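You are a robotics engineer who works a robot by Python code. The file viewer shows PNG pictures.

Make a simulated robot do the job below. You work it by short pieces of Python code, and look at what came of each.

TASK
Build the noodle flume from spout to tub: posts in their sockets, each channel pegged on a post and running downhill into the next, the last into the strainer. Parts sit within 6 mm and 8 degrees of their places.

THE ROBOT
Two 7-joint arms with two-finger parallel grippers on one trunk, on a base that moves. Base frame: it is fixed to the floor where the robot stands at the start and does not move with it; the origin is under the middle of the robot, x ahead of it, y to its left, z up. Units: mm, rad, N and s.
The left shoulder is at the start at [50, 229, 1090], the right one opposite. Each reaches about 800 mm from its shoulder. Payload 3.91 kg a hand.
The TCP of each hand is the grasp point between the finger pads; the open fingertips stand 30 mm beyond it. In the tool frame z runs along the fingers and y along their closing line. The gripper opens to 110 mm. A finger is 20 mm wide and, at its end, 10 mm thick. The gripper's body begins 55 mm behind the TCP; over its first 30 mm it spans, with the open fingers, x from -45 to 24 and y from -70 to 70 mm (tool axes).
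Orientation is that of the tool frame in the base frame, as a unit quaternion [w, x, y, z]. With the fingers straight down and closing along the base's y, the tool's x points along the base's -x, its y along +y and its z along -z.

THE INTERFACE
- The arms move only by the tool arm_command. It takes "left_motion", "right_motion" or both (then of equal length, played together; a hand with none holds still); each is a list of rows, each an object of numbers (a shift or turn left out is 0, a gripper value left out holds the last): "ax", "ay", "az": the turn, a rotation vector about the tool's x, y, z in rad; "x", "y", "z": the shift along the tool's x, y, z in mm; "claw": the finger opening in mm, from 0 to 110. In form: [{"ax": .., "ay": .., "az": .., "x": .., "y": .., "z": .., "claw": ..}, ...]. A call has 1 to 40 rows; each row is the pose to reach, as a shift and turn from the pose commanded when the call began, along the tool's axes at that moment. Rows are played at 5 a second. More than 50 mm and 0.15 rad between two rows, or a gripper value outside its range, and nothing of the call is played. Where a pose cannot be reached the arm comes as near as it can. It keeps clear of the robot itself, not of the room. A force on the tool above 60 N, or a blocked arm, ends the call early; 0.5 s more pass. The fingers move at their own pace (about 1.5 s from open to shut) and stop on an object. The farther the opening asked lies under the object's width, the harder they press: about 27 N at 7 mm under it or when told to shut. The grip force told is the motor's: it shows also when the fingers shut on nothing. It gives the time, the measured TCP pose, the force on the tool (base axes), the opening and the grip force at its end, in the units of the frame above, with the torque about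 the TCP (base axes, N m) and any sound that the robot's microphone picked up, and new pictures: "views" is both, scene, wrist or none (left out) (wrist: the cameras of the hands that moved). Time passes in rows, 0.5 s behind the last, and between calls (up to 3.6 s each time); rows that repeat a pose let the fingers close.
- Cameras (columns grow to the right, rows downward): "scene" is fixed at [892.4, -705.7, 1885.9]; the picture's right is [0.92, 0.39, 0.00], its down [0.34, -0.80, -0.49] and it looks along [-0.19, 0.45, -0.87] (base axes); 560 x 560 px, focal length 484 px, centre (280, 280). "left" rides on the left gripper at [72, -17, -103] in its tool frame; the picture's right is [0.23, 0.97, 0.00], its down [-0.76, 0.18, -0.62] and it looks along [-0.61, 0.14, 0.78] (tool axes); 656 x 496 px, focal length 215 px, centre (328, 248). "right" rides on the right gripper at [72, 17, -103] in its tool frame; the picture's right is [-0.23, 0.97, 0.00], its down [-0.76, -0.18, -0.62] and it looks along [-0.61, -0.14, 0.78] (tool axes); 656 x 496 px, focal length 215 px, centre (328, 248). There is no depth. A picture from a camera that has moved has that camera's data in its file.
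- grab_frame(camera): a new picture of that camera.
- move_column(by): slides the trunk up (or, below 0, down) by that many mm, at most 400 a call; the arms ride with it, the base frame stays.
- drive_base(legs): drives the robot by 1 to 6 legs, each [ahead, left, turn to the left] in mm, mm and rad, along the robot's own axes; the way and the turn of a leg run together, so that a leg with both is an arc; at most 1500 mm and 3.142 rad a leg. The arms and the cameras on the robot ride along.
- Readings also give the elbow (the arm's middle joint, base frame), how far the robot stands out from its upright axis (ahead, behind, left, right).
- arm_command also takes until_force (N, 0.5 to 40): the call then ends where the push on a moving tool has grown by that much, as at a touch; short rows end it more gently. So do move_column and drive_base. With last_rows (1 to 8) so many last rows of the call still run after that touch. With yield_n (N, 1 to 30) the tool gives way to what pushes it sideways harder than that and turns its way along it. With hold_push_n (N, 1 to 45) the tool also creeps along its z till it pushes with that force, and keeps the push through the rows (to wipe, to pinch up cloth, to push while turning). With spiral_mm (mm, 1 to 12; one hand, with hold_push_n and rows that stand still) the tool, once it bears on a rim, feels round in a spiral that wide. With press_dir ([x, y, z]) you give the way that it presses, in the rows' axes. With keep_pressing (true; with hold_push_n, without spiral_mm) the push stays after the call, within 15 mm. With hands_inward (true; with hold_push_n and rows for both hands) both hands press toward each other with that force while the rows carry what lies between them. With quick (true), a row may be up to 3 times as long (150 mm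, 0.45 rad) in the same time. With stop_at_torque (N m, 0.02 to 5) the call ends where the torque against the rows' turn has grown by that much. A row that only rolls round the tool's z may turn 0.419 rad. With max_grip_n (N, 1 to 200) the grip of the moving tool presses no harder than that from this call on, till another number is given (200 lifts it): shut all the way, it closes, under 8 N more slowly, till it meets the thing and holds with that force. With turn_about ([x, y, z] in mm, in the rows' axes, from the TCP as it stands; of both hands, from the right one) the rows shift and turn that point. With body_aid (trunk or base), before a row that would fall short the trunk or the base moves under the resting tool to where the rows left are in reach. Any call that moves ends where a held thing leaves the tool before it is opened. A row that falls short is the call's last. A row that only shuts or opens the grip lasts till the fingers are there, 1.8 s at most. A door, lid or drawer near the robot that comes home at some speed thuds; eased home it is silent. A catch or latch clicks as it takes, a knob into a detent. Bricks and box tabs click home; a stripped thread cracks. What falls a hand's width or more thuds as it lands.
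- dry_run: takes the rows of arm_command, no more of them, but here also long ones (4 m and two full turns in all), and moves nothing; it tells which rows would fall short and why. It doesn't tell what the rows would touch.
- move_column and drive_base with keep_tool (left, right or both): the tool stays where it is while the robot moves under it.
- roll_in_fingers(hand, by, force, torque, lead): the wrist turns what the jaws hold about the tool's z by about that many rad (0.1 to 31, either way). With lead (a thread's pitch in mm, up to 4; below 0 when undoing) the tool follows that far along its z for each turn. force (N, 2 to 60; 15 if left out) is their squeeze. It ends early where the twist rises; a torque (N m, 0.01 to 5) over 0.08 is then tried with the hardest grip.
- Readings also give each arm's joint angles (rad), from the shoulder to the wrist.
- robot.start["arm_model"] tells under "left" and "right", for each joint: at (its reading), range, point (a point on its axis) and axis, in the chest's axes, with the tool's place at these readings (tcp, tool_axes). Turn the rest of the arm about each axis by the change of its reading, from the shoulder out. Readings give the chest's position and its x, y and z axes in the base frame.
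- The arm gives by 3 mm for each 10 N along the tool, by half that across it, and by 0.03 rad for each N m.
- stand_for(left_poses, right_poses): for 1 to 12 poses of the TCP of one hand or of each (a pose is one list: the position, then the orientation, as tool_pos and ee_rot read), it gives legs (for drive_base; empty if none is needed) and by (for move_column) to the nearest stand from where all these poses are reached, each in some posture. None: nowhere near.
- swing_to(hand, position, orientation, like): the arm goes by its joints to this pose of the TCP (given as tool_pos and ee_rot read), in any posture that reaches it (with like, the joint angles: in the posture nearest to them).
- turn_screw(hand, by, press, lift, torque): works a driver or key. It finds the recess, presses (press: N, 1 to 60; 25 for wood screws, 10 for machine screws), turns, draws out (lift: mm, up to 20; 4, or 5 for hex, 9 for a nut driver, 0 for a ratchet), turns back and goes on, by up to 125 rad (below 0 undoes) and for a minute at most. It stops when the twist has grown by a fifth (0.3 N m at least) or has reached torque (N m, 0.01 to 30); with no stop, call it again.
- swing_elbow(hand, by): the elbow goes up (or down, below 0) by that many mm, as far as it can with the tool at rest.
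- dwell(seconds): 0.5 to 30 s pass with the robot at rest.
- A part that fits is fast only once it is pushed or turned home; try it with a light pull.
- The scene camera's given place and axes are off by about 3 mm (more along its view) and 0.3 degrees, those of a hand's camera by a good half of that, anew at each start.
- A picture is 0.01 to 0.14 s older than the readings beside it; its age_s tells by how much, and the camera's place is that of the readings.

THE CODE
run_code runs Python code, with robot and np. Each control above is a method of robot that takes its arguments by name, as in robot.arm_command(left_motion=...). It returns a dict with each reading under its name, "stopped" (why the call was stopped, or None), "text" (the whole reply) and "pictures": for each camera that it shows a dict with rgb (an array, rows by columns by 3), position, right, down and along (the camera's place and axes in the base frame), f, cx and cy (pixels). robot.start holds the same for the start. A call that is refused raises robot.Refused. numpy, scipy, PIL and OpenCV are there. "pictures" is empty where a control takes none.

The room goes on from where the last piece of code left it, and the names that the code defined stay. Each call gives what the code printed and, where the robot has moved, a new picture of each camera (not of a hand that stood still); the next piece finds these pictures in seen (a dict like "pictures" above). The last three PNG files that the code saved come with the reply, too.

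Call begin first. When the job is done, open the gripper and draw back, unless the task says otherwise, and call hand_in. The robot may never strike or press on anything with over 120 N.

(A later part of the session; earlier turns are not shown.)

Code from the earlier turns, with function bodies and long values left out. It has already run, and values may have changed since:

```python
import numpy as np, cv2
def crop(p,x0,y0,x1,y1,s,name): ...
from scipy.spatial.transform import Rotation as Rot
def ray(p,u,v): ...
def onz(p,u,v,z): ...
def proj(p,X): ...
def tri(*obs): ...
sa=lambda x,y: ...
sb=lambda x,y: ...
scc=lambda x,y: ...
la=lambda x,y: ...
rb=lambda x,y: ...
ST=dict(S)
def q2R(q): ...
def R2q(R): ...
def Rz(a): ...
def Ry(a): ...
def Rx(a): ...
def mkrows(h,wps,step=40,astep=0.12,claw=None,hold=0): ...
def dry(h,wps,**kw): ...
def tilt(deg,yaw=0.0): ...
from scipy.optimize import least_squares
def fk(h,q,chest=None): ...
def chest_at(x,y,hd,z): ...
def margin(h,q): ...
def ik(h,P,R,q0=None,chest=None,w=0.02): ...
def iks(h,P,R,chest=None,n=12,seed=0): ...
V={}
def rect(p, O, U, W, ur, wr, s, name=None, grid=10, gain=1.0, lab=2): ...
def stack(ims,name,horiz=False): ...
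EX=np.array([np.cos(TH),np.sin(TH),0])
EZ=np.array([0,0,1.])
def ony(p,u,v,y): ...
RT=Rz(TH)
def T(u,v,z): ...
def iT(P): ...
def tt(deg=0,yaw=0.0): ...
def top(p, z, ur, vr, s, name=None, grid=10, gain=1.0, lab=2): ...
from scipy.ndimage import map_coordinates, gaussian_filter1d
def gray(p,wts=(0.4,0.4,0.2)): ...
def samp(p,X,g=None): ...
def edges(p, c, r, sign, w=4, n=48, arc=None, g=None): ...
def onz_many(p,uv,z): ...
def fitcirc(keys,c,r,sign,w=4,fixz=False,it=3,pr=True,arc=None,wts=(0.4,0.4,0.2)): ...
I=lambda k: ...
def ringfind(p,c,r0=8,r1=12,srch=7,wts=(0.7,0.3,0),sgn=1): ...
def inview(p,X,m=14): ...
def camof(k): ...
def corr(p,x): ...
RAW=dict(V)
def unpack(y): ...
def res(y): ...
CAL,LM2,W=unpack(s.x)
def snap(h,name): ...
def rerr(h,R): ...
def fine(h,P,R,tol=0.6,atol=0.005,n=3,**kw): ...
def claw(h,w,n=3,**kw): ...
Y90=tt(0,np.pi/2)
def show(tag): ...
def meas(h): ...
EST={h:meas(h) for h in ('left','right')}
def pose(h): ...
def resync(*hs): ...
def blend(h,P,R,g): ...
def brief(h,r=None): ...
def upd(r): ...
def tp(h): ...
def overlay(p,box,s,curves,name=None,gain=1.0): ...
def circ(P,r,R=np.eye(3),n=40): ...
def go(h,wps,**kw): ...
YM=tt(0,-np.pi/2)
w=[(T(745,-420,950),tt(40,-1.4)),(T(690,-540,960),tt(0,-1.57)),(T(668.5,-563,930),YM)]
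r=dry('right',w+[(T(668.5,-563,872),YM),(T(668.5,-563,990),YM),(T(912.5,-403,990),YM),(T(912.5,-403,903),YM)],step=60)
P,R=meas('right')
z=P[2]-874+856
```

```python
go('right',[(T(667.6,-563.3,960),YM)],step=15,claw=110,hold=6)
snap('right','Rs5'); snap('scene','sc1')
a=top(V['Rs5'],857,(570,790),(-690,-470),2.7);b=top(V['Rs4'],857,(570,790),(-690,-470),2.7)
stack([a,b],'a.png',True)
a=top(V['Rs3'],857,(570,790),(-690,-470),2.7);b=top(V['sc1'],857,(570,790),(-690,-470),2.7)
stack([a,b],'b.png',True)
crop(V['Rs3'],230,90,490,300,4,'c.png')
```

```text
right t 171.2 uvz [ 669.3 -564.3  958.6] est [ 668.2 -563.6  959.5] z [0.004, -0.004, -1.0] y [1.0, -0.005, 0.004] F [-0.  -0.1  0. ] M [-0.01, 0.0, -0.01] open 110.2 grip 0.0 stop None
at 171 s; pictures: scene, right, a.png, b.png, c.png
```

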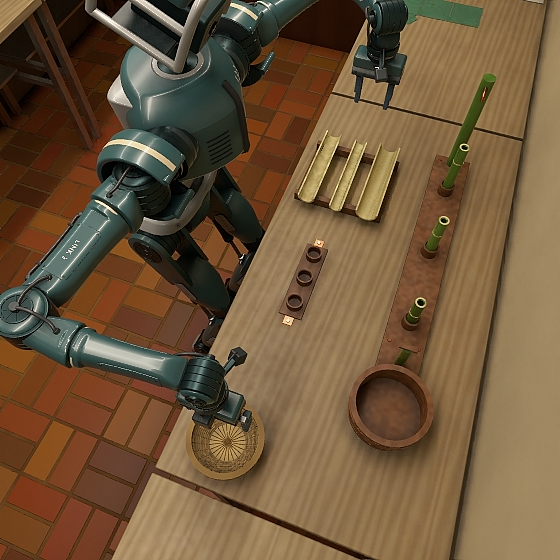

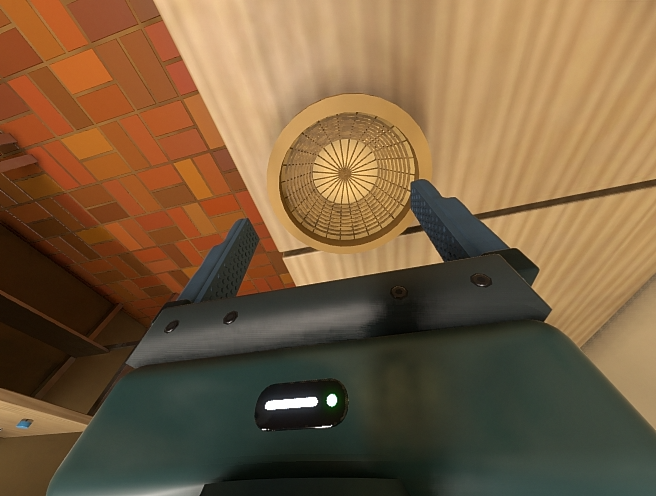

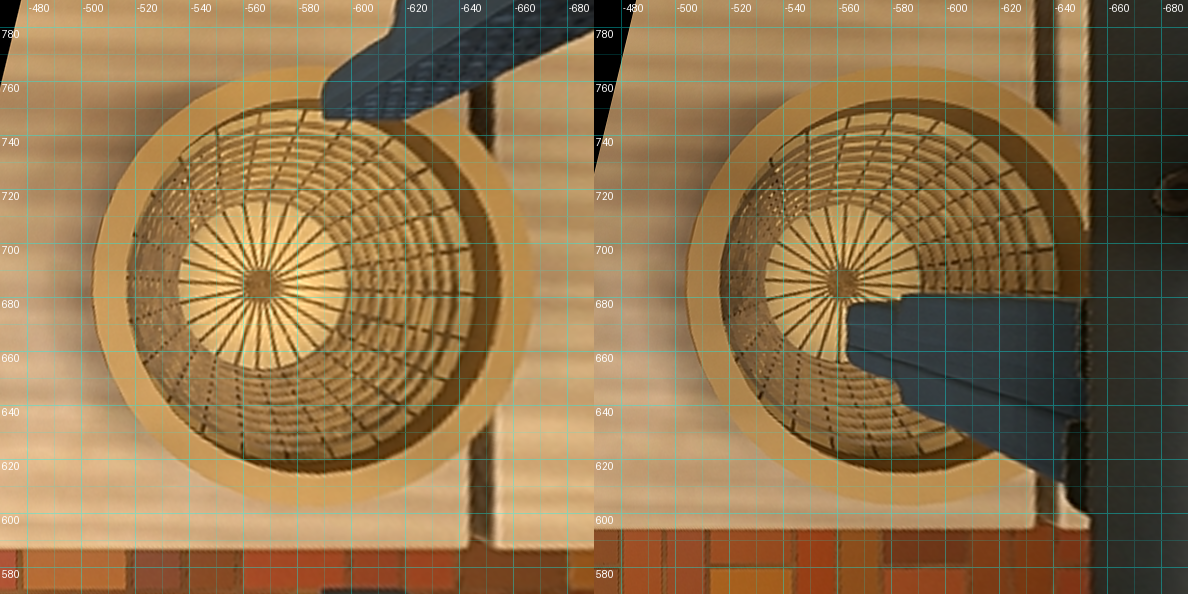

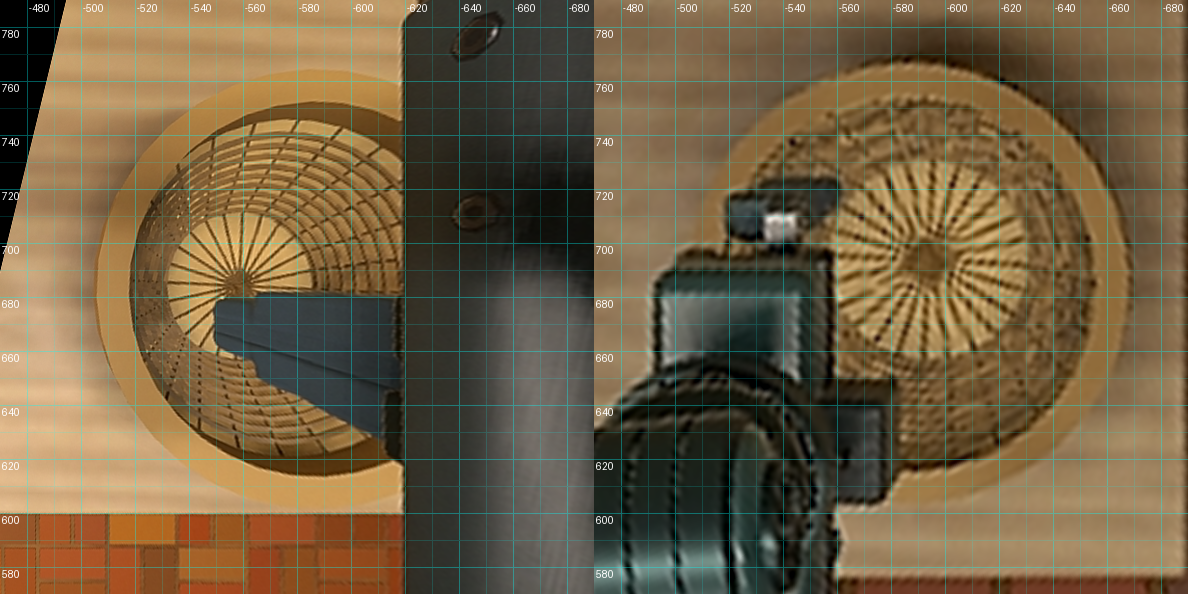

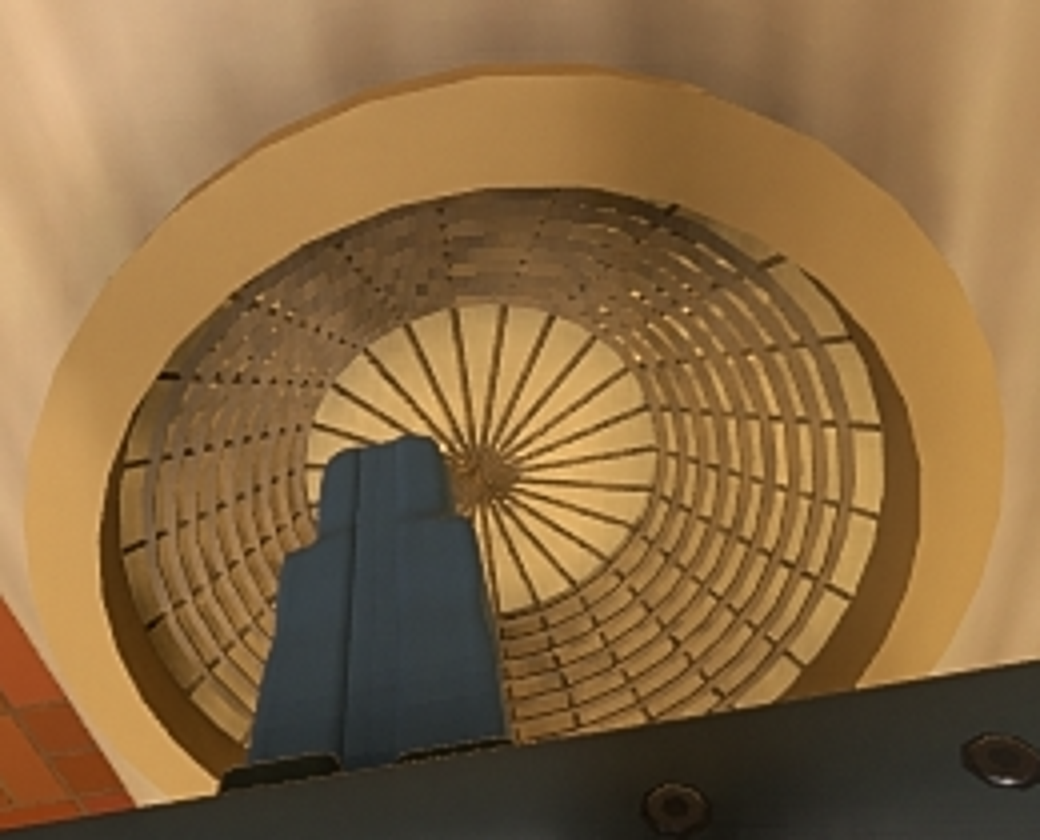

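```python
fitcirc(['Rs4','Rs5'],(684.5,-582,857),69.3,1,w=3,fixz=True)
go('right',[(T(825,-520,940),YM),(T(825,-520,860),YM)],claw=12,step=25)
snap('right','Rt0')
go('right',[(T(825,-520,815),YM)],step=2,until_force=3)
upd(robot.dwell(seconds=0.6)); brief('right')
snap('right','Rt1')
p=tp('right')
go('right',[(T(825,-520,930),YM)],step=20)
crop(V['Rt1'],250,140,410,300,5,'a.png')
```

```text
fit [684.3, -585.9, 857.0, 69.5] mad 0.14
    Rs4 [ 0.1  0.1 -0.1]
    Rs5 [-0.1 -0.1  0. ]
right t 173.9 uvz [ 824.8 -521.2  861.1] est [ 824.9 -520.6  860.6] z [0.001, 0.004, -1.0] y [1.0, 0.003, 0.002] F [-0.  -0.2 -0.3] M [0.0, 0.02, 0.02] open 12.4 grip 0.0 stop None
right t 178.0 uvz [ 825.2 -519.7  831.3] est [ 825.2 -519.7  831.3] z [0.001, 0.004, -1.0] y [1.0, 0.003, 0.002] F [-0.9 -0.1 -0.3] M [-0.02, 0.04, 0.03] open 12.4 grip 0.0 stop stopped in row 18 (right hand): the force on the tool changed by as much as was asked; the commanded pose now lies on the row's line, as far along as the tool got
right t 178.6 uvz [ 825.2 -519.7  831.3] est [ 825.2 -519.7  831.3] z [0.001, 0.004, -1.0] y [1.0, 0.003, 0.002] F [-0.1 -0.1  0.5] M [0.01, -0.01, -0.03] open 12.4 grip 0.0 stop None
right t 180.0 uvz [ 824.2 -518.5  930.7] est [ 824.7 -519.4  930.3] z [0.004, -0.004, -1.0] y [1.0, -0.005, 0.004] F [0.  0.2 0.4] M [0.0, 0.03, -0.01] open 12.4 grip 0.1 stop None
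at 180 s; pictures: scene, right, a.png
```

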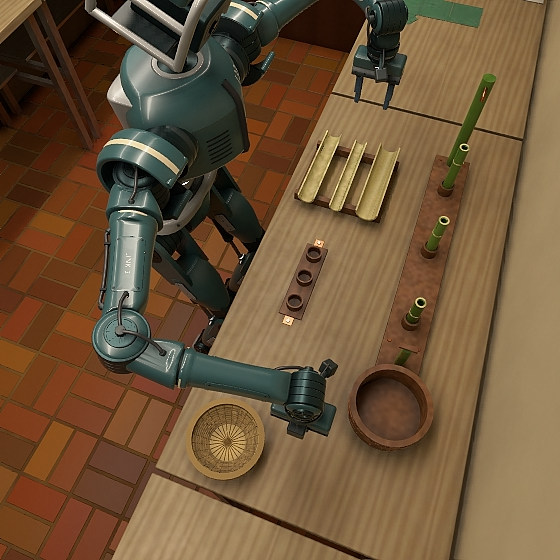

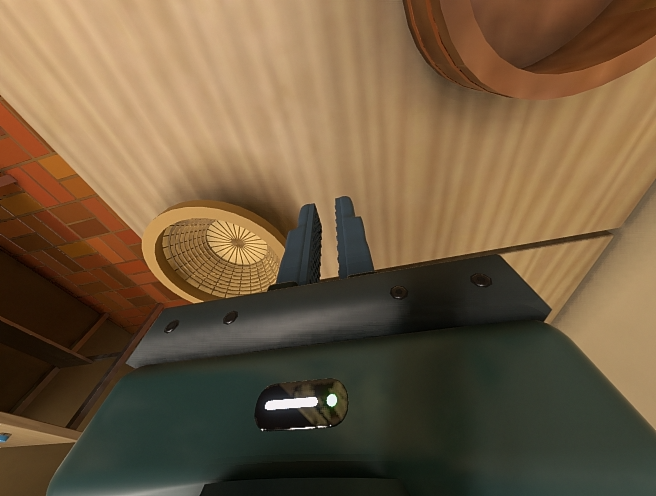

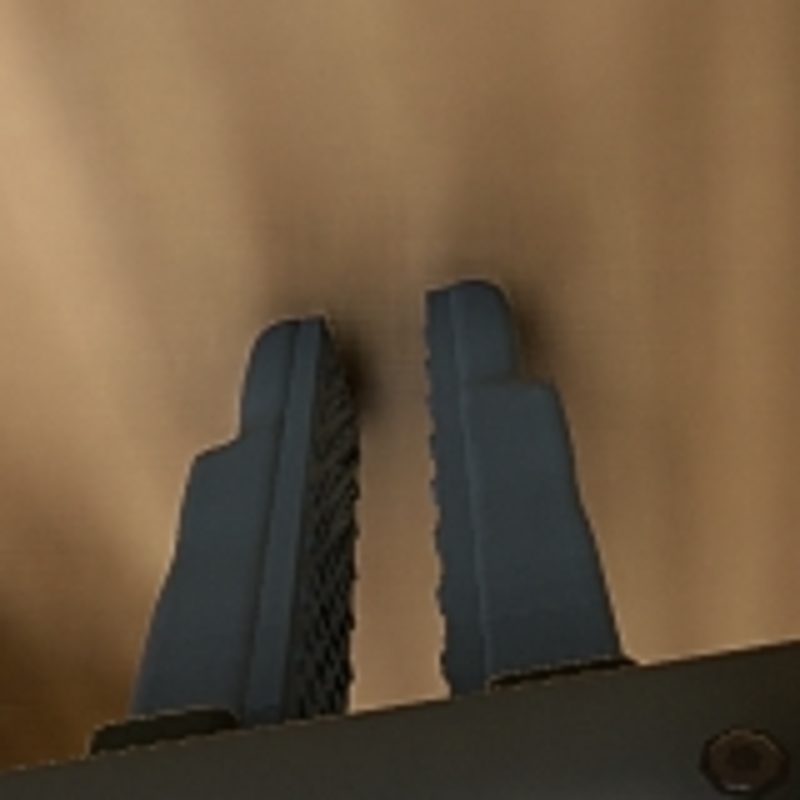

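```python
Y180=tt(0,-np.pi)
G=np.array([684.3,-585.9+75.5])
w=[(T(750,-500,950),tt(0,-2.4)),(T(*G,920),Y180)]
r=dry('right',w+[(T(*G,872),Y180),(T(*G,990),Y180),(T(800,-450,990),tt(0,-2.4)),(T(912.5,-403,990),YM),(T(912.5,-403,903),YM)],step=60,astep=0.3)
assert 'every row' in r['text']
go('right',w,claw=40); snap('right','Rs6')
fitcirc(['Rs6'],(684.3,-585.9,856.5),69.3,1,w=4,fixz=True)
go('right',[(T(*G,874),Y180)],step=5,until_force=2); snap('right','Rs7')
claw('right',24,2); snap('right','Rs8')
claw('right',17,2); snap('right','Rs9')
def cr(k,box,s): return overlay(V[k],box,s,[],gain=1.2)
stack([cr(k,(270,140,400,290),3) for k in ('Rs7','Rs8','Rs9')],'a.png',True)
```

```text
every row is in reach
right t 183.3 uvz [ 683.7 -510.2  919.1] est [ 684.  -510.3  919.6] z [-0.002, -0.006, -1.0] y [-0.003, -1.0, 0.006] F [-0.1  0.1 -0.3] M [0.01, 0.01, 0.02] open 40.4 grip 0.1 stop None
fit [683.7, -587.1, 856.5, 69.4] mad 0.19
right t 185.9 uvz [ 686.5 -509.4  873.1] est [ 685.  -510.1  873.7] z [-0.004, -0.006, -1.0] y [0.001, -1.0, 0.006] F [ 0.4 -0.1 -0.3] M [0.03, -0.01, 0.02] open 40.4 grip 0.1 stop None
right t 186.7 uvz [ 686.4 -508.8  873.2] est [ 685.  -510.1  873.7] z [-0.002, 0.002, -1.0] y [0.001, -1.0, -0.002] F [0.1 0.  0.1] M [0.02, -0.02, -0.02] open 24.6 grip 0.0 stop None
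right t 187.5 uvz [ 686.4 -508.8  873.2] est [ 685.  -510.1  873.7] z [-0.002, 0.002, -1.0] y [0.001, -1.0, -0.002] F [-0.1 -0.1 -0.1] M [0.03, -0.02, -0.01] open 17.6 grip 0.0 stop None
at 188 s; pictures: scene, right, a.png
```

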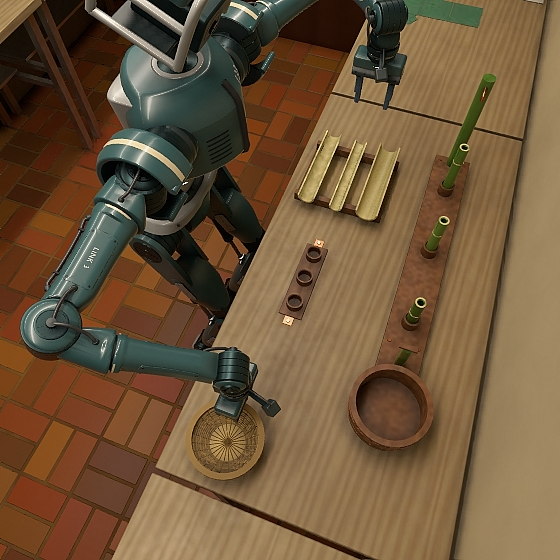

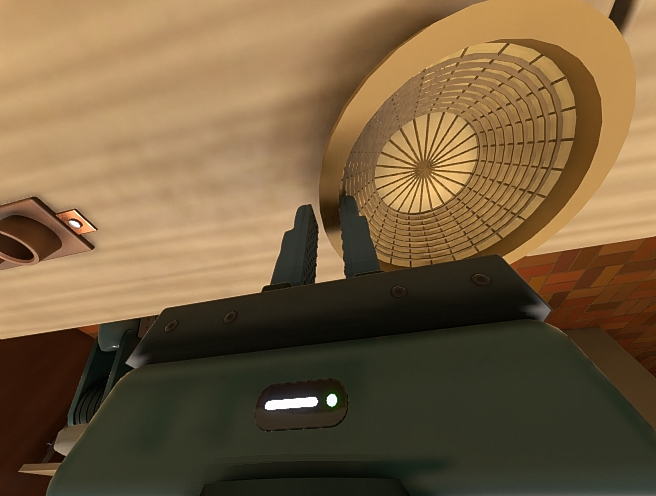

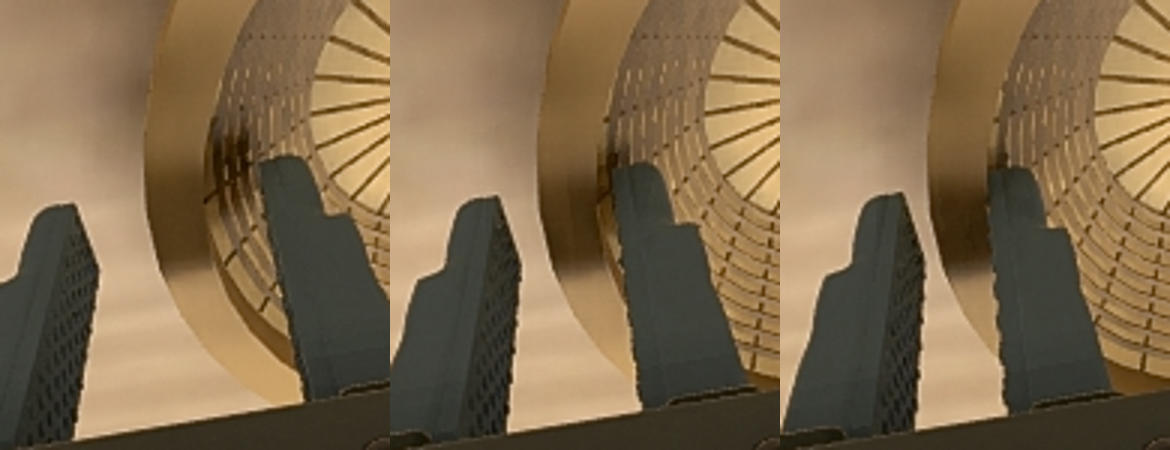

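```python
p=tp('right')
go('right',[(T(p[0]-0.7,p[1]-2.2,p[2]),Y180)],step=5)
snap('right','Rs10')
claw('right',0,6,max_grip_n=3); snap('right','Rs11')
stack([cr(k,(270,140,400,290),4) for k in ('Rs10','Rs11')],'a.png',True)
```

```text
right t 188.2 uvz [ 685.6 -511.   873. ] est [ 684.6 -512.   873.5] z [0.0, 0.002, -1.0] y [0.001, -1.0, -0.002] F [ 0.3  0.2 -0.1] M [-0.02, -0.01, -0.01] open 17.6 grip 0.1 stop None
right t 190.2 uvz [ 684.4 -510.4  873.1] est [ 684.6 -512.   873.5] z [0.0, 0.002, -1.0] y [0.001, -1.0, -0.002] F [0.3 0.  0.1] M [0.0, 0.01, 0.01] open 8.9 grip 10.4 stop None
at 190 s; pictures: scene, right, a.png
```

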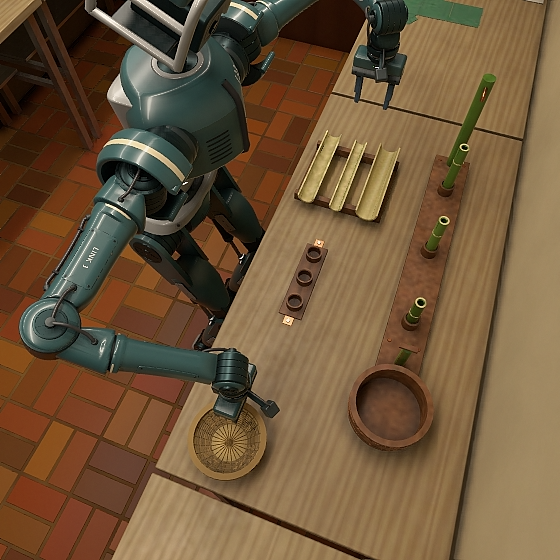

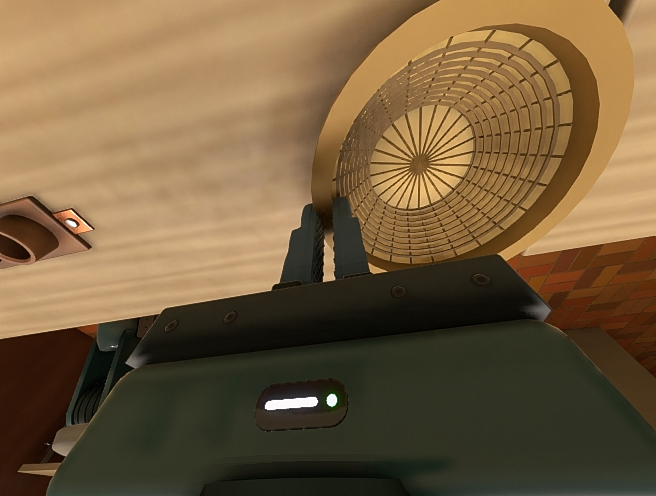

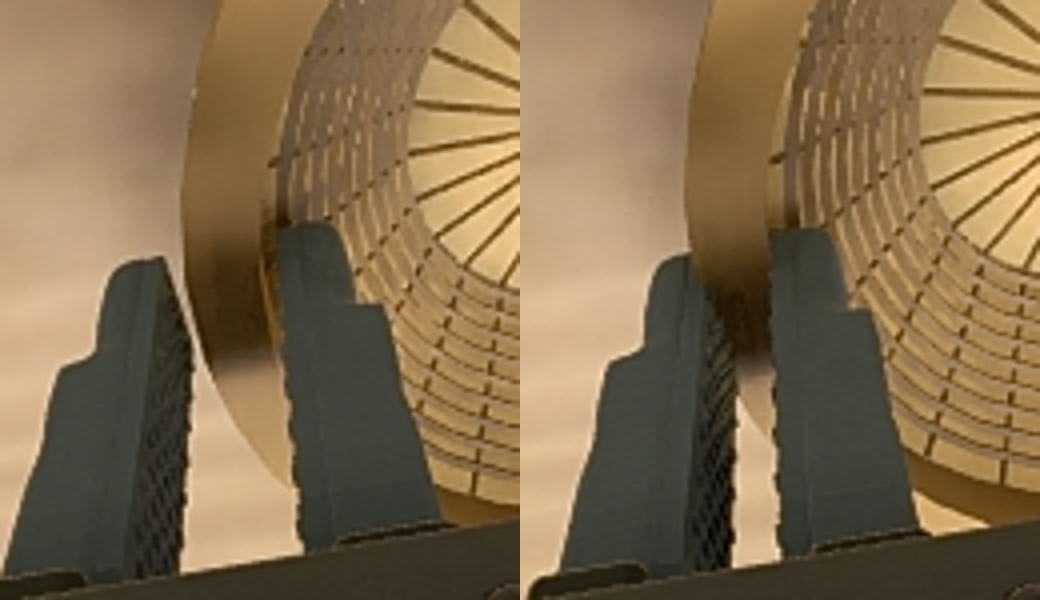

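```python
upd(robot.dwell(seconds=1.0)); brief('right'); snap('right','Rs12')
stack([cr(k,(270,140,400,290),4) for k in ('Rs11','Rs12')],'a.png',True)
```

```text
right t 191.2 uvz [ 684.4 -510.4  873.1] est [ 684.6 -512.   873.5] z [0.0, 0.002, -1.0] y [0.001, -1.0, -0.002] F [-0.2 -0.   0.1] M [0.0, 0.01, 0.01] open 8.9 grip 9.8 stop None
at 191 s; pictures: scene, a.png
```

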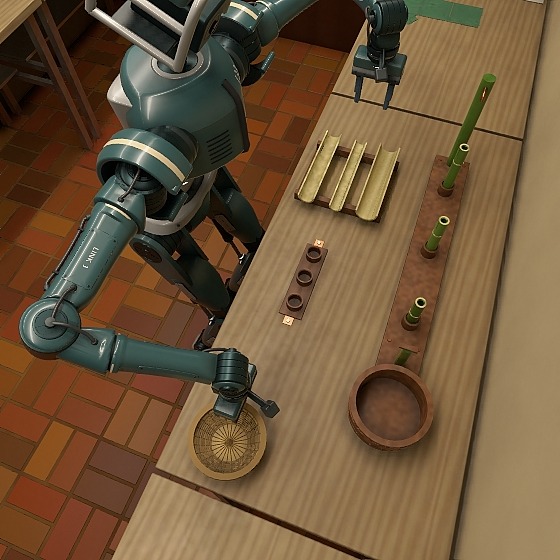

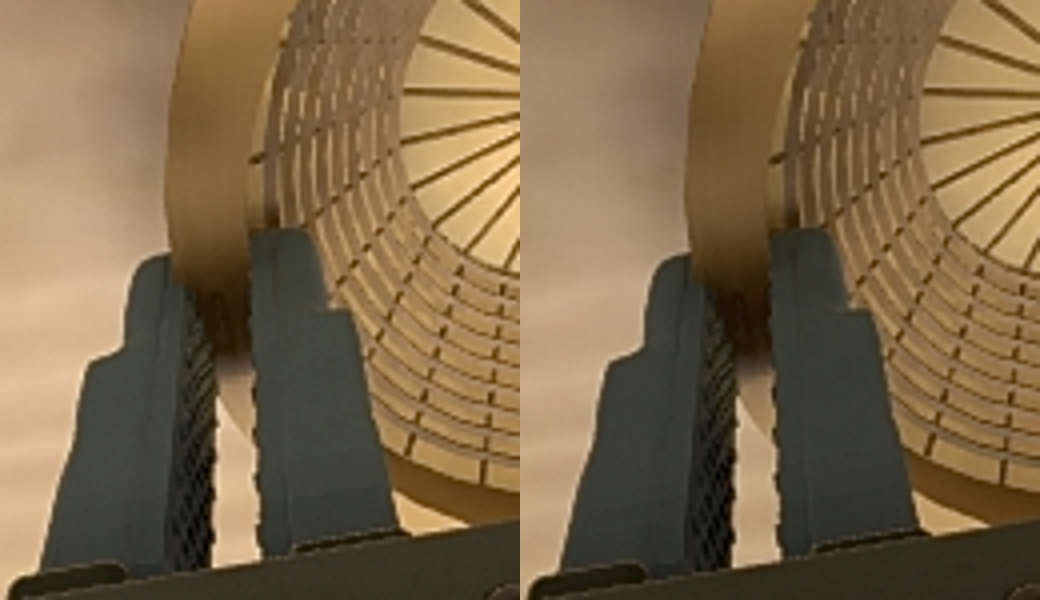

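```python
def fit3d(p,c,n0,rads,it=4,w=4,maxrow=None):
    # c: centre (base), n0: normal; rads: list of (r,sign)
    c=np.array(c,float); rv=Rot.align_vectors([n0],[EZ])[0].as_rotvec(); x=np.r_[c,rv[:2]]
    g=gray(p)
    for _ in range(it):
        R=Rot.from_rotvec([x[3],x[4],0]).as_matrix(); E=[]
        for r,sg in rads:
            an=np.linspace(0,2*np.pi,90,endpoint=False); D=np.c_[np.cos(an),np.sin(an),0*an]@R.T
            rr=np.arange(r-w,r+w,0.1); X=x[:3]+D[:,None,:]*rr[None,:,None]
            G=gaussian_filter1d(samp(p,X,g),4,axis=1,order=1,mode='nearest'); G=abs(G) if sg==0 else G*sg
            k=G.argmax(1); uv=proj(p,X[np.arange(90),k])
            ok=(k>1)&(k<len(rr)-2)&(uv[:,0]>3)&(uv[:,0]<p['rgb'].shape[1]-3)&(uv[:,1]>3)&(uv[:,1]<(maxrow or 999))
            E.append((r,uv[ok]))
        def f(y):
            n=Rot.from_rotvec([y[3],y[4],0]).as_matrix()[:,2]; o=p['position']; out=[]
            for r,uv in E:
                d=p['along']+np.outer((uv[:,0]-p['cx'])/p['f'],p['right'])+np.outer((uv[:,1]-p['cy'])/p['f'],p['down'])
                Q=o+d*(((y[:3]-o)@n)/(d@n))[:,None]; out.append(np.linalg.norm(Q-y[:3],axis=1)-r)
            return np.concatenate(out)
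        s=least_squares(f,x,loss='cauchy',f_scale=0.4,x_scale=[1,1,1,.01,.01]); x=s.x; w=max(2,w*0.7)
    R=Rot.from_rotvec([x[3],x[4],0]).as_matrix()
    print('centre',iT(x[:3]),'normal',np.round(iT(R[:,2]),3).tolist(),'mad %.2f'%np.median(abs(s.fun)))
    return x[:3],R
p=tp('right')
go('right',[(T(p[0],p[1],p[2]+25),Y180)],step=3)
snap('right','Rs13'); snap('scene','sc2')
fit3d(V['Rs10'],T(684.3,-586,856.5),EZ,[(69.4,0),(81.4,0)],maxrow=250)
c,R=fit3d(V['Rs12'],T(686,-586,858),EZ,[(69.4,0),(81.4,0)],maxrow=250,w=6,it=6)
c,R=fit3d(V['Rs13'],c+[0,0,25],R[:,2],[(69.4,0),(81.4,0)],maxrow=250,w=6,it=6)
overlay(V['Rs13'],(280,0,656,300),3,[(circ(c,69.4,R,80),'red'),(circ(c,81.4,R,80),'red')],'a.png')
```

```text
right t 193.5 uvz [ 685.2 -513.   898.1] est [ 684.8 -512.3  898.4] z [0.0, 0.002, -1.0] y [0.001, -1.0, -0.002] F [-0.2 -0.  -1.1] M [0.05, 0.01, 0.01] open 8.9 grip 10.5 stop None
centre [ 683.2 -586.3  857.9] normal [0.0, -0.001, 1.0] mad 0.10
centre [ 687.5 -586.4  858.2] normal [-0.002, -0.004, 1.0] mad 0.12
centre [ 687.1 -587.5  883. ] normal [-0.001, -0.013, 1.0] mad 0.11
at 194 s; pictures: scene, right, a.png
```

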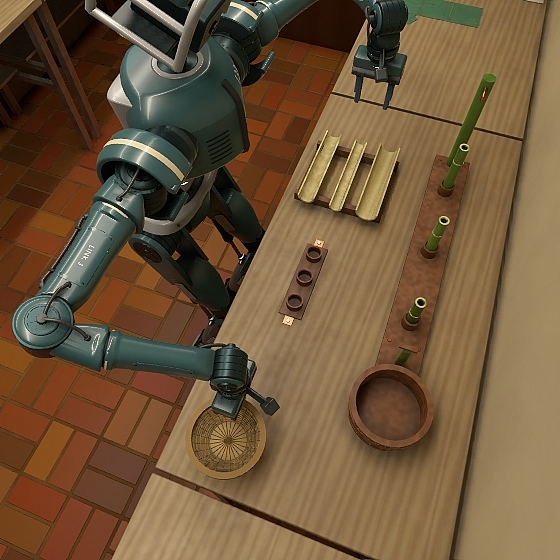

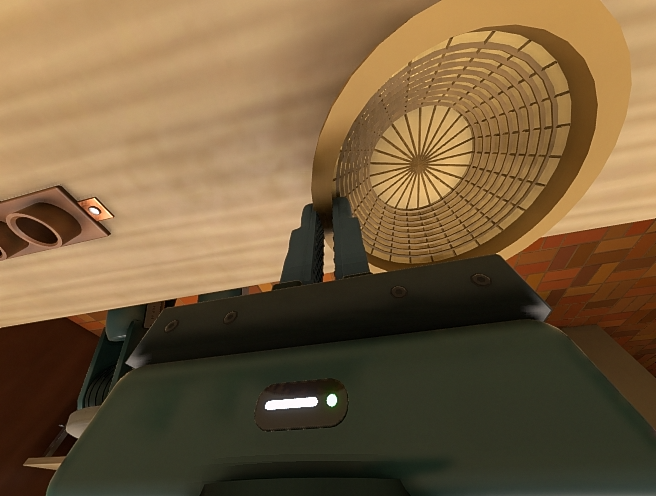

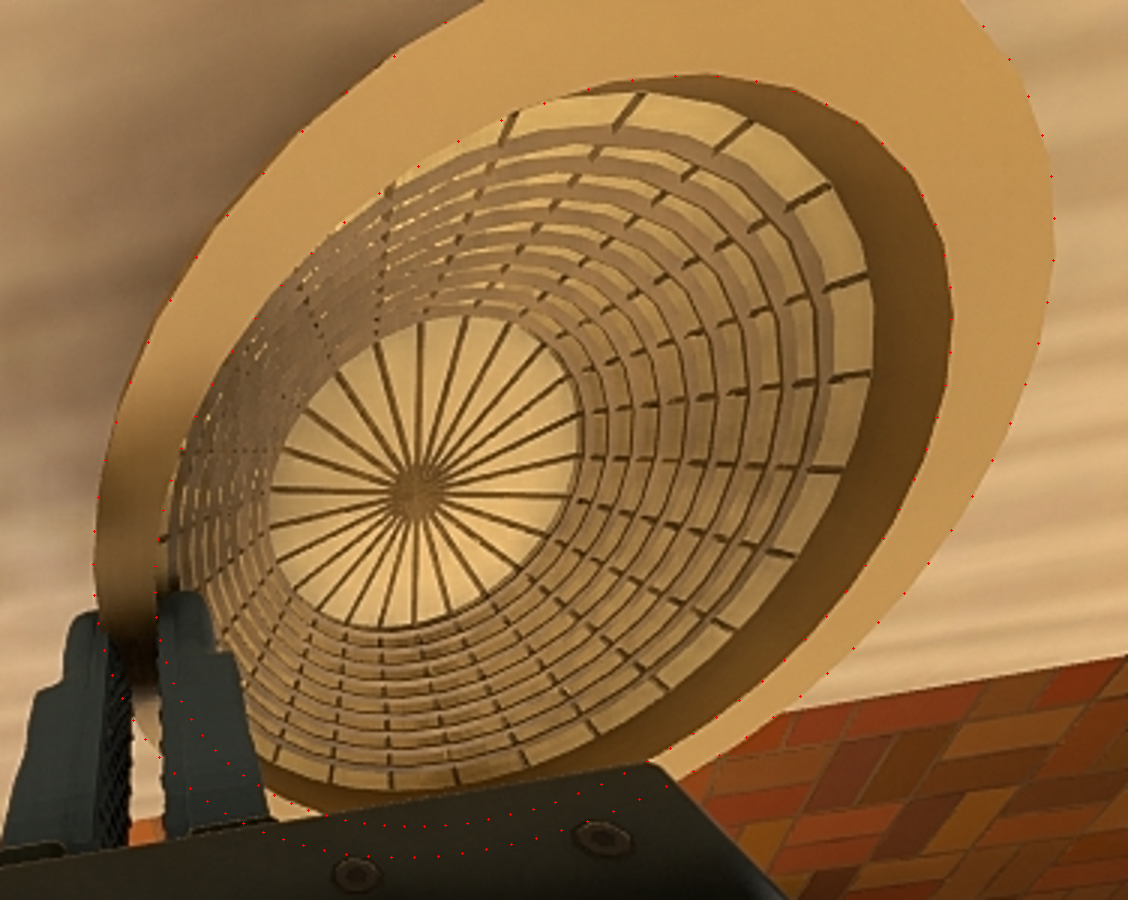

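```python
P,R_=meas('right'); off_s=R_.T@(c-P); print(off_s)
p=tp('right')
go('right',[(T(p[0],p[1],960),Y180)],step=8)
go('right',[(T(790,-450,965),tt(0,-2.3))],step=12,astep=0.07)
snap('right','Rs14'); P,R_=meas('right'); c,R=fit3d(V['Rs14'],P+R_@off_s,EZ,[(69.4,0),(81.4,0)],maxrow=250,w=6,it=6)
print(R_.T@(c-P)); assert R[2,2]>0.995
go('right',[(T(913,-405,965),YM)],step=12,astep=0.07)
go('right',[(T(913,-405,925),YM)],step=5,until_force=3)
snap('right','Rs15'); P,R_=meas('right'); c,R=fit3d(V['Rs15'],P+R_@off_s,EZ,[(69.4,0),(81.4,0)],maxrow=250,w=6,it=6)
print(R_.T@(c-P))
overlay(V['Rs15'],(280,0,656,300),3,[(circ(c,69.4,R,80),'red'),(circ(T(*LM2['tub']),87.3,n=80),'cyan')],'a.png')
```

```text
[ 1.8 74.5 14.9]
right t 195.6 uvz [ 684.5 -510.9  959.5] est [ 684.7 -511.8  959.8] z [0.0, 0.002, -1.0] y [0.001, -1.0, -0.002] F [-0.7  0.1 -1.2] M [0.07, 0.03, -0.03] open 8.9 grip 10.3 stop None
right t 198.7 uvz [ 790.  -451.9  965.5] est [ 790.  -450.8  965.2] z [0.005, -0.002, -1.0] y [0.744, -0.668, 0.005] F [ 0.1  0.1 -0.4] M [0.02, 0.04, 0.0] open 8.9 grip 10.6 stop None
centre [ 848.3 -499.2  950.1] normal [0.002, -0.008, 1.0] mad 0.17
[ 3.8 74.9 15.8]
right t 201.6 uvz [ 912.8 -404.6  964.2] est [ 912.9 -404.8  964.6] z [-0.002, -0.004, -1.0] y [1.0, -0.005, -0.001] F [ 0.1 -0.4 -0.7] M [-0.02, 0.08, 0.02] open 8.9 grip 9.8 stop None
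right t 203.8 uvz [ 912.7 -405.3  925.6] est [ 912.9 -405.1  925.2] z [0.0, 0.0, -1.0] y [1.0, 0.003, 0.0] F [-0.1 -0.  -0.3] M [-0.05, 0.07, 0.02] open 8.9 grip 10.5 stop None
centre [ 987.4 -400.2  909.2] normal [0.008, 0.002, 1.0] mad 0.10
[ 4.8 74.8 16.4]
at 204 s; pictures: scene, right, a.png
```

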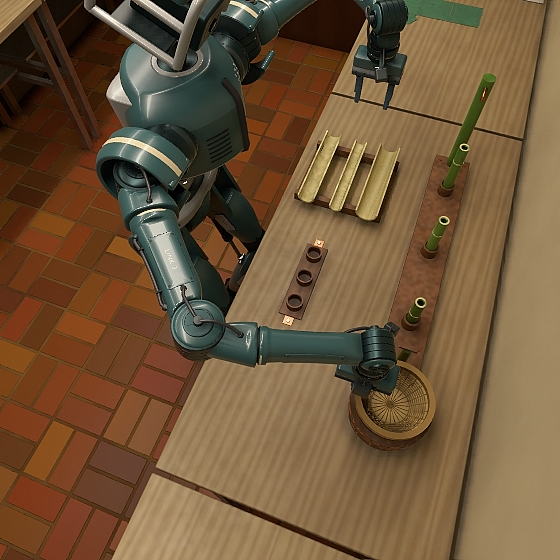

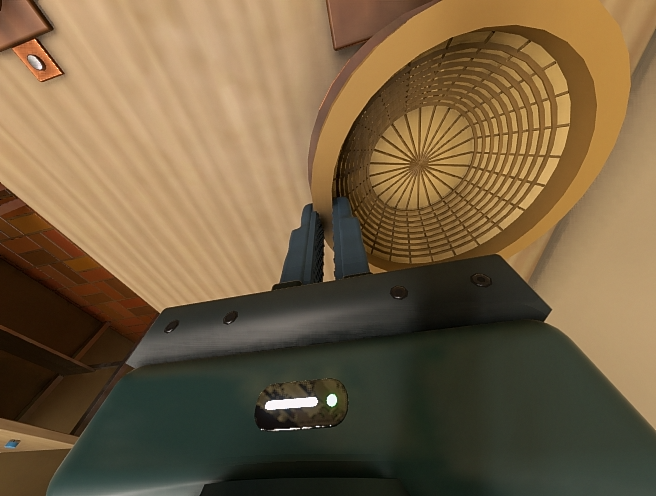

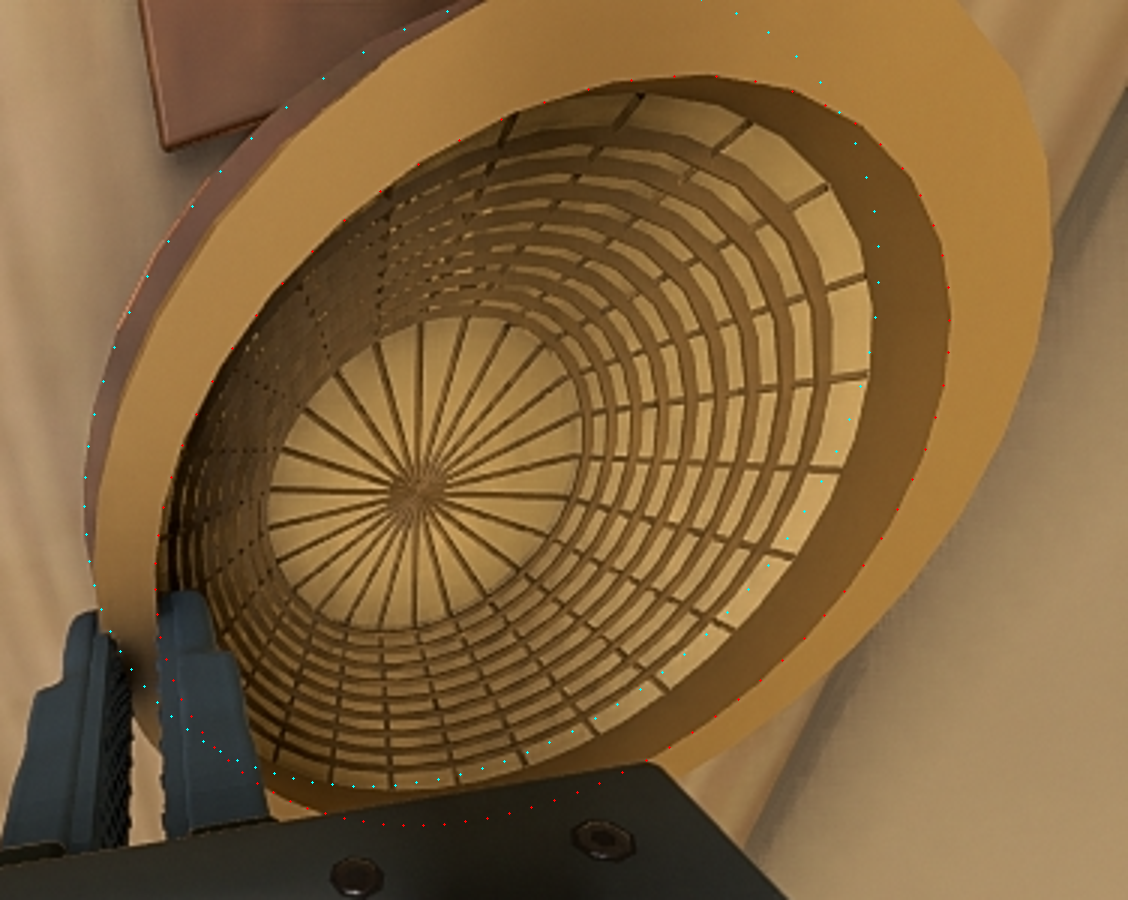

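```python
def mounted(name,h,P,R):
    s=1 if h=='right' else -1
    p=dict(RAW[name]); p['position']=P+R@np.array([72,16.9*s,-103.])
    p['right']=R@np.array([-0.2284*s,0.9736,0]); p['down']=R@np.array([-0.7616,-0.1787*s,-0.6229]); p['along']=R@np.array([-0.6064,-0.1421*s,0.7823])
    return corr(p,CAL[h])
Pn=T(913,-405,925)
c,R=fit3d(mounted('Rs15','right',Pn,YM),Pn+YM@off_s,EZ,[(69.4,0),(81.4,0)],maxrow=250,w=6,it=6)
d=iT(c-Pn); print(d)
tg=np.array(LM2['tub'][:2])-d[:2]
go('right',[(T(*tg,912),YM)],step=4,until_force=3)
go('right',[(T(*tg,894),YM)],step=1,until_force=2.5)
snap('right','Rs16'); c,R=fit3d(V['Rs16'],EST['right'][0]+RT@d,EZ,[(69.4,0),(81.4,0)],maxrow=250,w=6,it=6)
```

```text
centre [ 987.4 -402.3  908. ] normal [0.007, 0.001, 1.0] mad 0.10
[ 74.4   2.7 -17. ]
right t 205.2 uvz [ 913.7 -405.   912.1] est [ 913.7 -405.5  912. ] z [0.0, 0.0, -1.0] y [1.0, 0.003, 0.0] F [ 0.5  0.1 -0.6] M [0.01, 0.03, 0.0] open 8.9 grip 10.6 stop None
right t 208.5 uvz [ 913.9 -406.3  902.4] est [ 913.9 -406.3  902.4] z [0.001, -0.001, -1.0] y [1.0, 0.003, 0.001] F [-0.2 -0.3  0.3] M [0.03, -0.05, 0.0] open 8.9 grip 10.3 stop stopped in row 14 (right hand): the force on the tool changed by as much as was asked; the commanded pose now lies on the row's line, as far along as the tool got
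centre [ 988.1 -401.6  885.7] normal [0.006, 0.001, 1.0] mad 0.09
at 208 s; pictures: scene, right
```

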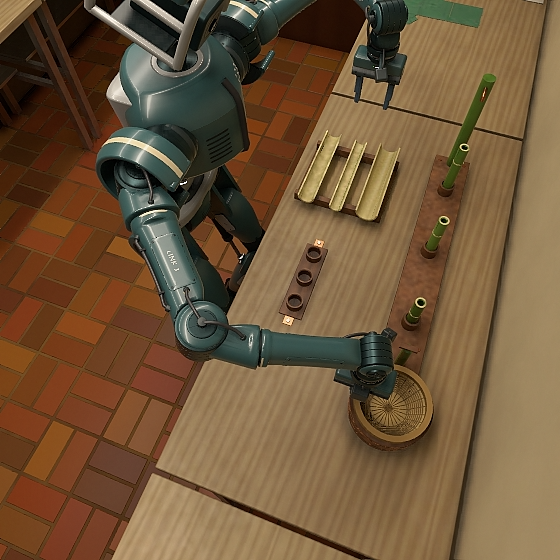

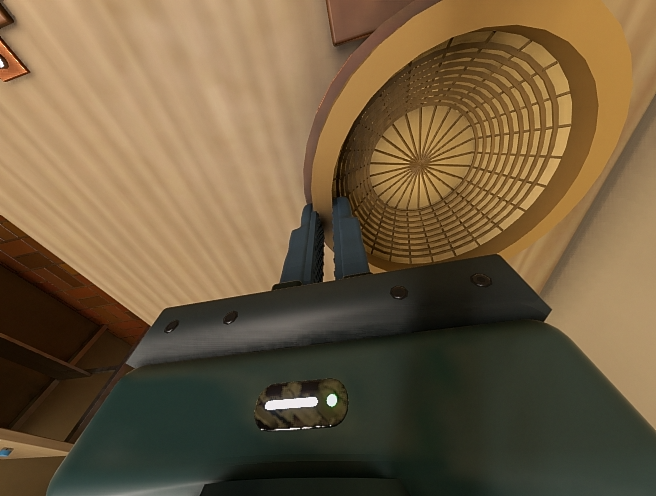

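```python
claw('right',28,3); p=tp('right')
go('right',[(T(p[0],p[1],945),YM)],step=6)
go('right',[(T(975,-395,1010),YM)],step=20,claw=110,hold=5)
snap('right','Rs17'); c,R=fit3d(V['Rs17'],T(988,-403,886),EZ,[(69.4,0),(81.4,0)],maxrow=250,w=4,it=6)
top(V['Rs17'],886,(880,1100),(-510,-260),4,'a.png')
```

```text
right t 209.4 uvz [ 913.9 -406.3  902.4] est [ 913.9 -406.3  902.4] z [0.001, -0.001, -1.0] y [1.0, 0.003, 0.001] F [0.3 0.1 0.1] M [-0.01, 0.0, 0.02] open 27.7 grip 0.1 stop None
right t 211.5 uvz [ 914.5 -405.7  944.7] est [ 914.  -406.1  944.9] z [0.001, -0.001, -1.0] y [1.0, 0.003, 0.001] F [-0.2 -0.2 -0. ] M [0.01, 0.01, 0.01] open 27.7 grip 0.1 stop None
right t 213.8 uvz [ 975.4 -394.8 1009.6] est [ 975.2 -394.9 1009.8] z [0.0, 0.003, -1.0] y [1.0, -0.008, 0.0] F [ 0.1 -0.2  0.1] M [0.02, 0.03, 0.01] open 110.0 grip 0.1 stop None
centre [ 989.4 -403.4  885. ] normal [0.002, 0.002, 1.0] mad 0.19
at 214 s; pictures: scene, right, a.png
```

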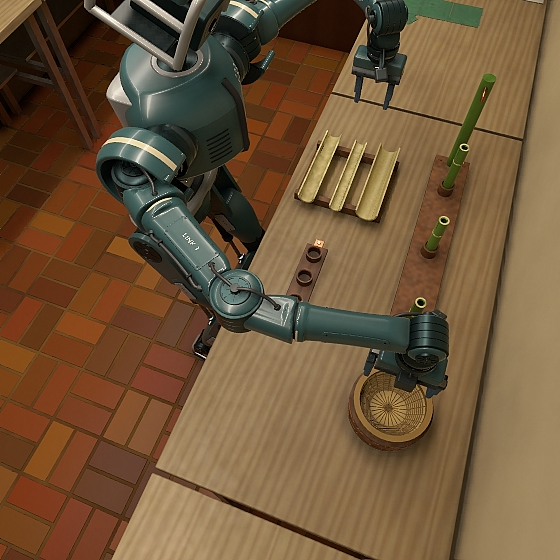

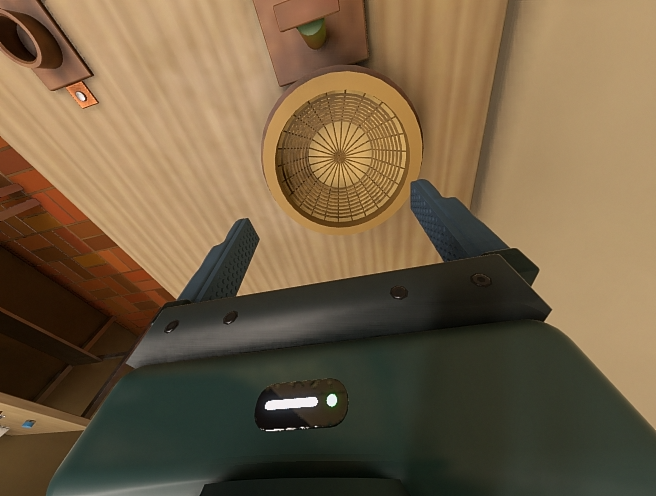

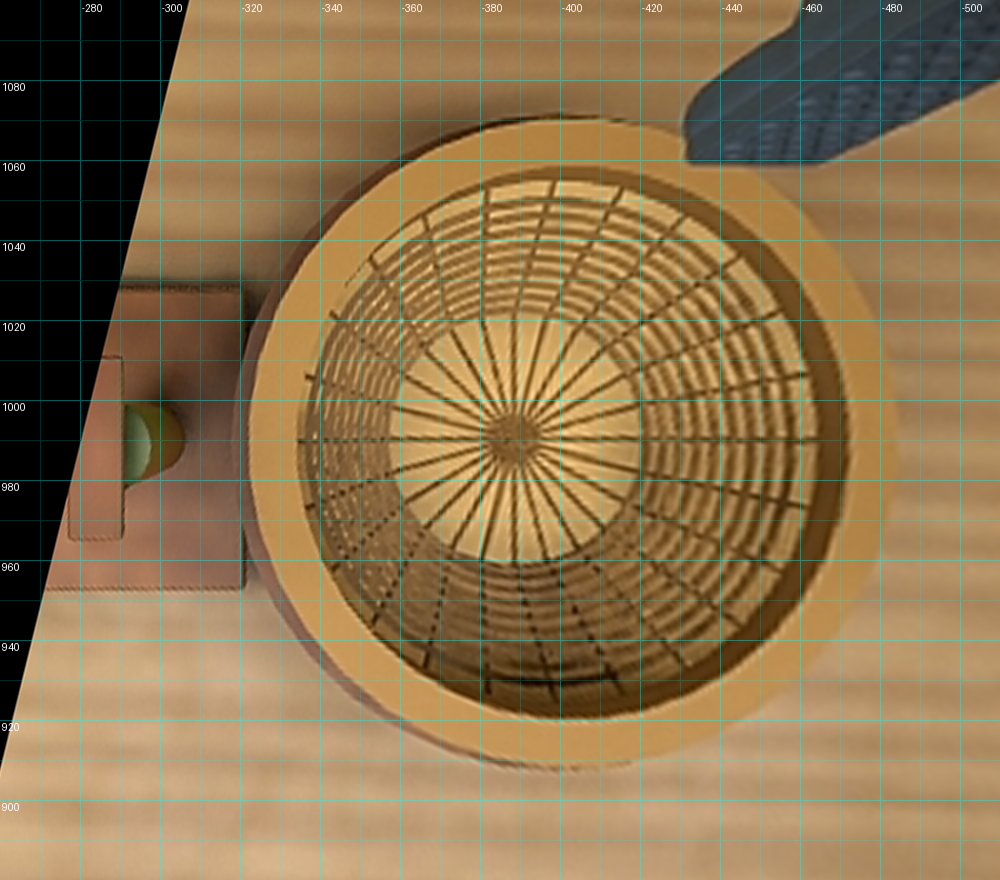

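```python
go('right',[(T(880,-390,1050),tt(0,-1.0)),(T(760,-420,1080),tt(0,-0.3))])
go('left',[(T(730,260,1020),Y90)],claw=110,hold=5); snap('left','Lc1')
go('left',[(T(720,200,1000),tt(0,0.2))],hold=3); snap('left','Lc2'); print(ST['left_joint angles'])
go('left',[(T(780,200,960),tt(0,0.2))],hold=3); snap('left','Lc3')
top(V['Lc2'],853,(590,860),(50,350),4,'a.png')
top(V['Lc1'],853,(590,860),(50,350),4,'b.png')
```

```text
right t 216.6 uvz [ 759.1 -418.7 1080.7] est [ 759.4 -419.2 1080.4] z [-0.002, -0.002, -1.0] y [0.297, 0.955, -0.002] F [-0.3  0.   0.2] M [-0.02, 0.02, 0.0] open 110.0 grip 0.0 stop None
left t 218.5 uvz [ 729.2  260.3 1019.6] est [ 729.7  260.1 1019.8] z [-0.003, 0.0, -1.0] y [-1.0, -0.001, 0.003] F [-0.1 -0.   0.1] M [-0.02, 0.04, 0.0] open 109.8 grip 0.0 stop None
left t 221.6 uvz [ 719.3  199.3 1000.1] est [ 719.8  199.8 1000. ] z [0.002, -0.002, -1.0] y [-0.194, 0.981, -0.002] F [0.1 0.  0.2] M [0.01, 0.03, 0.02] open 109.8 grip 0.0 stop None
[1.588, 1.126, -1.623, 2.225, -1.588, 1.536, -1.841]
left t 222.7 uvz [780.  200.7 961. ] est [780.  200.3 960.4] z [0.002, 0.0, -1.0] y [-0.196, 0.981, -0.0] F [ 0.3  0.2 -0.1] M [0.02, -0.04, 0.03] open 109.8 grip 0.0 stop None
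at 223 s; pictures: scene, right, left, a.png, b.png
```

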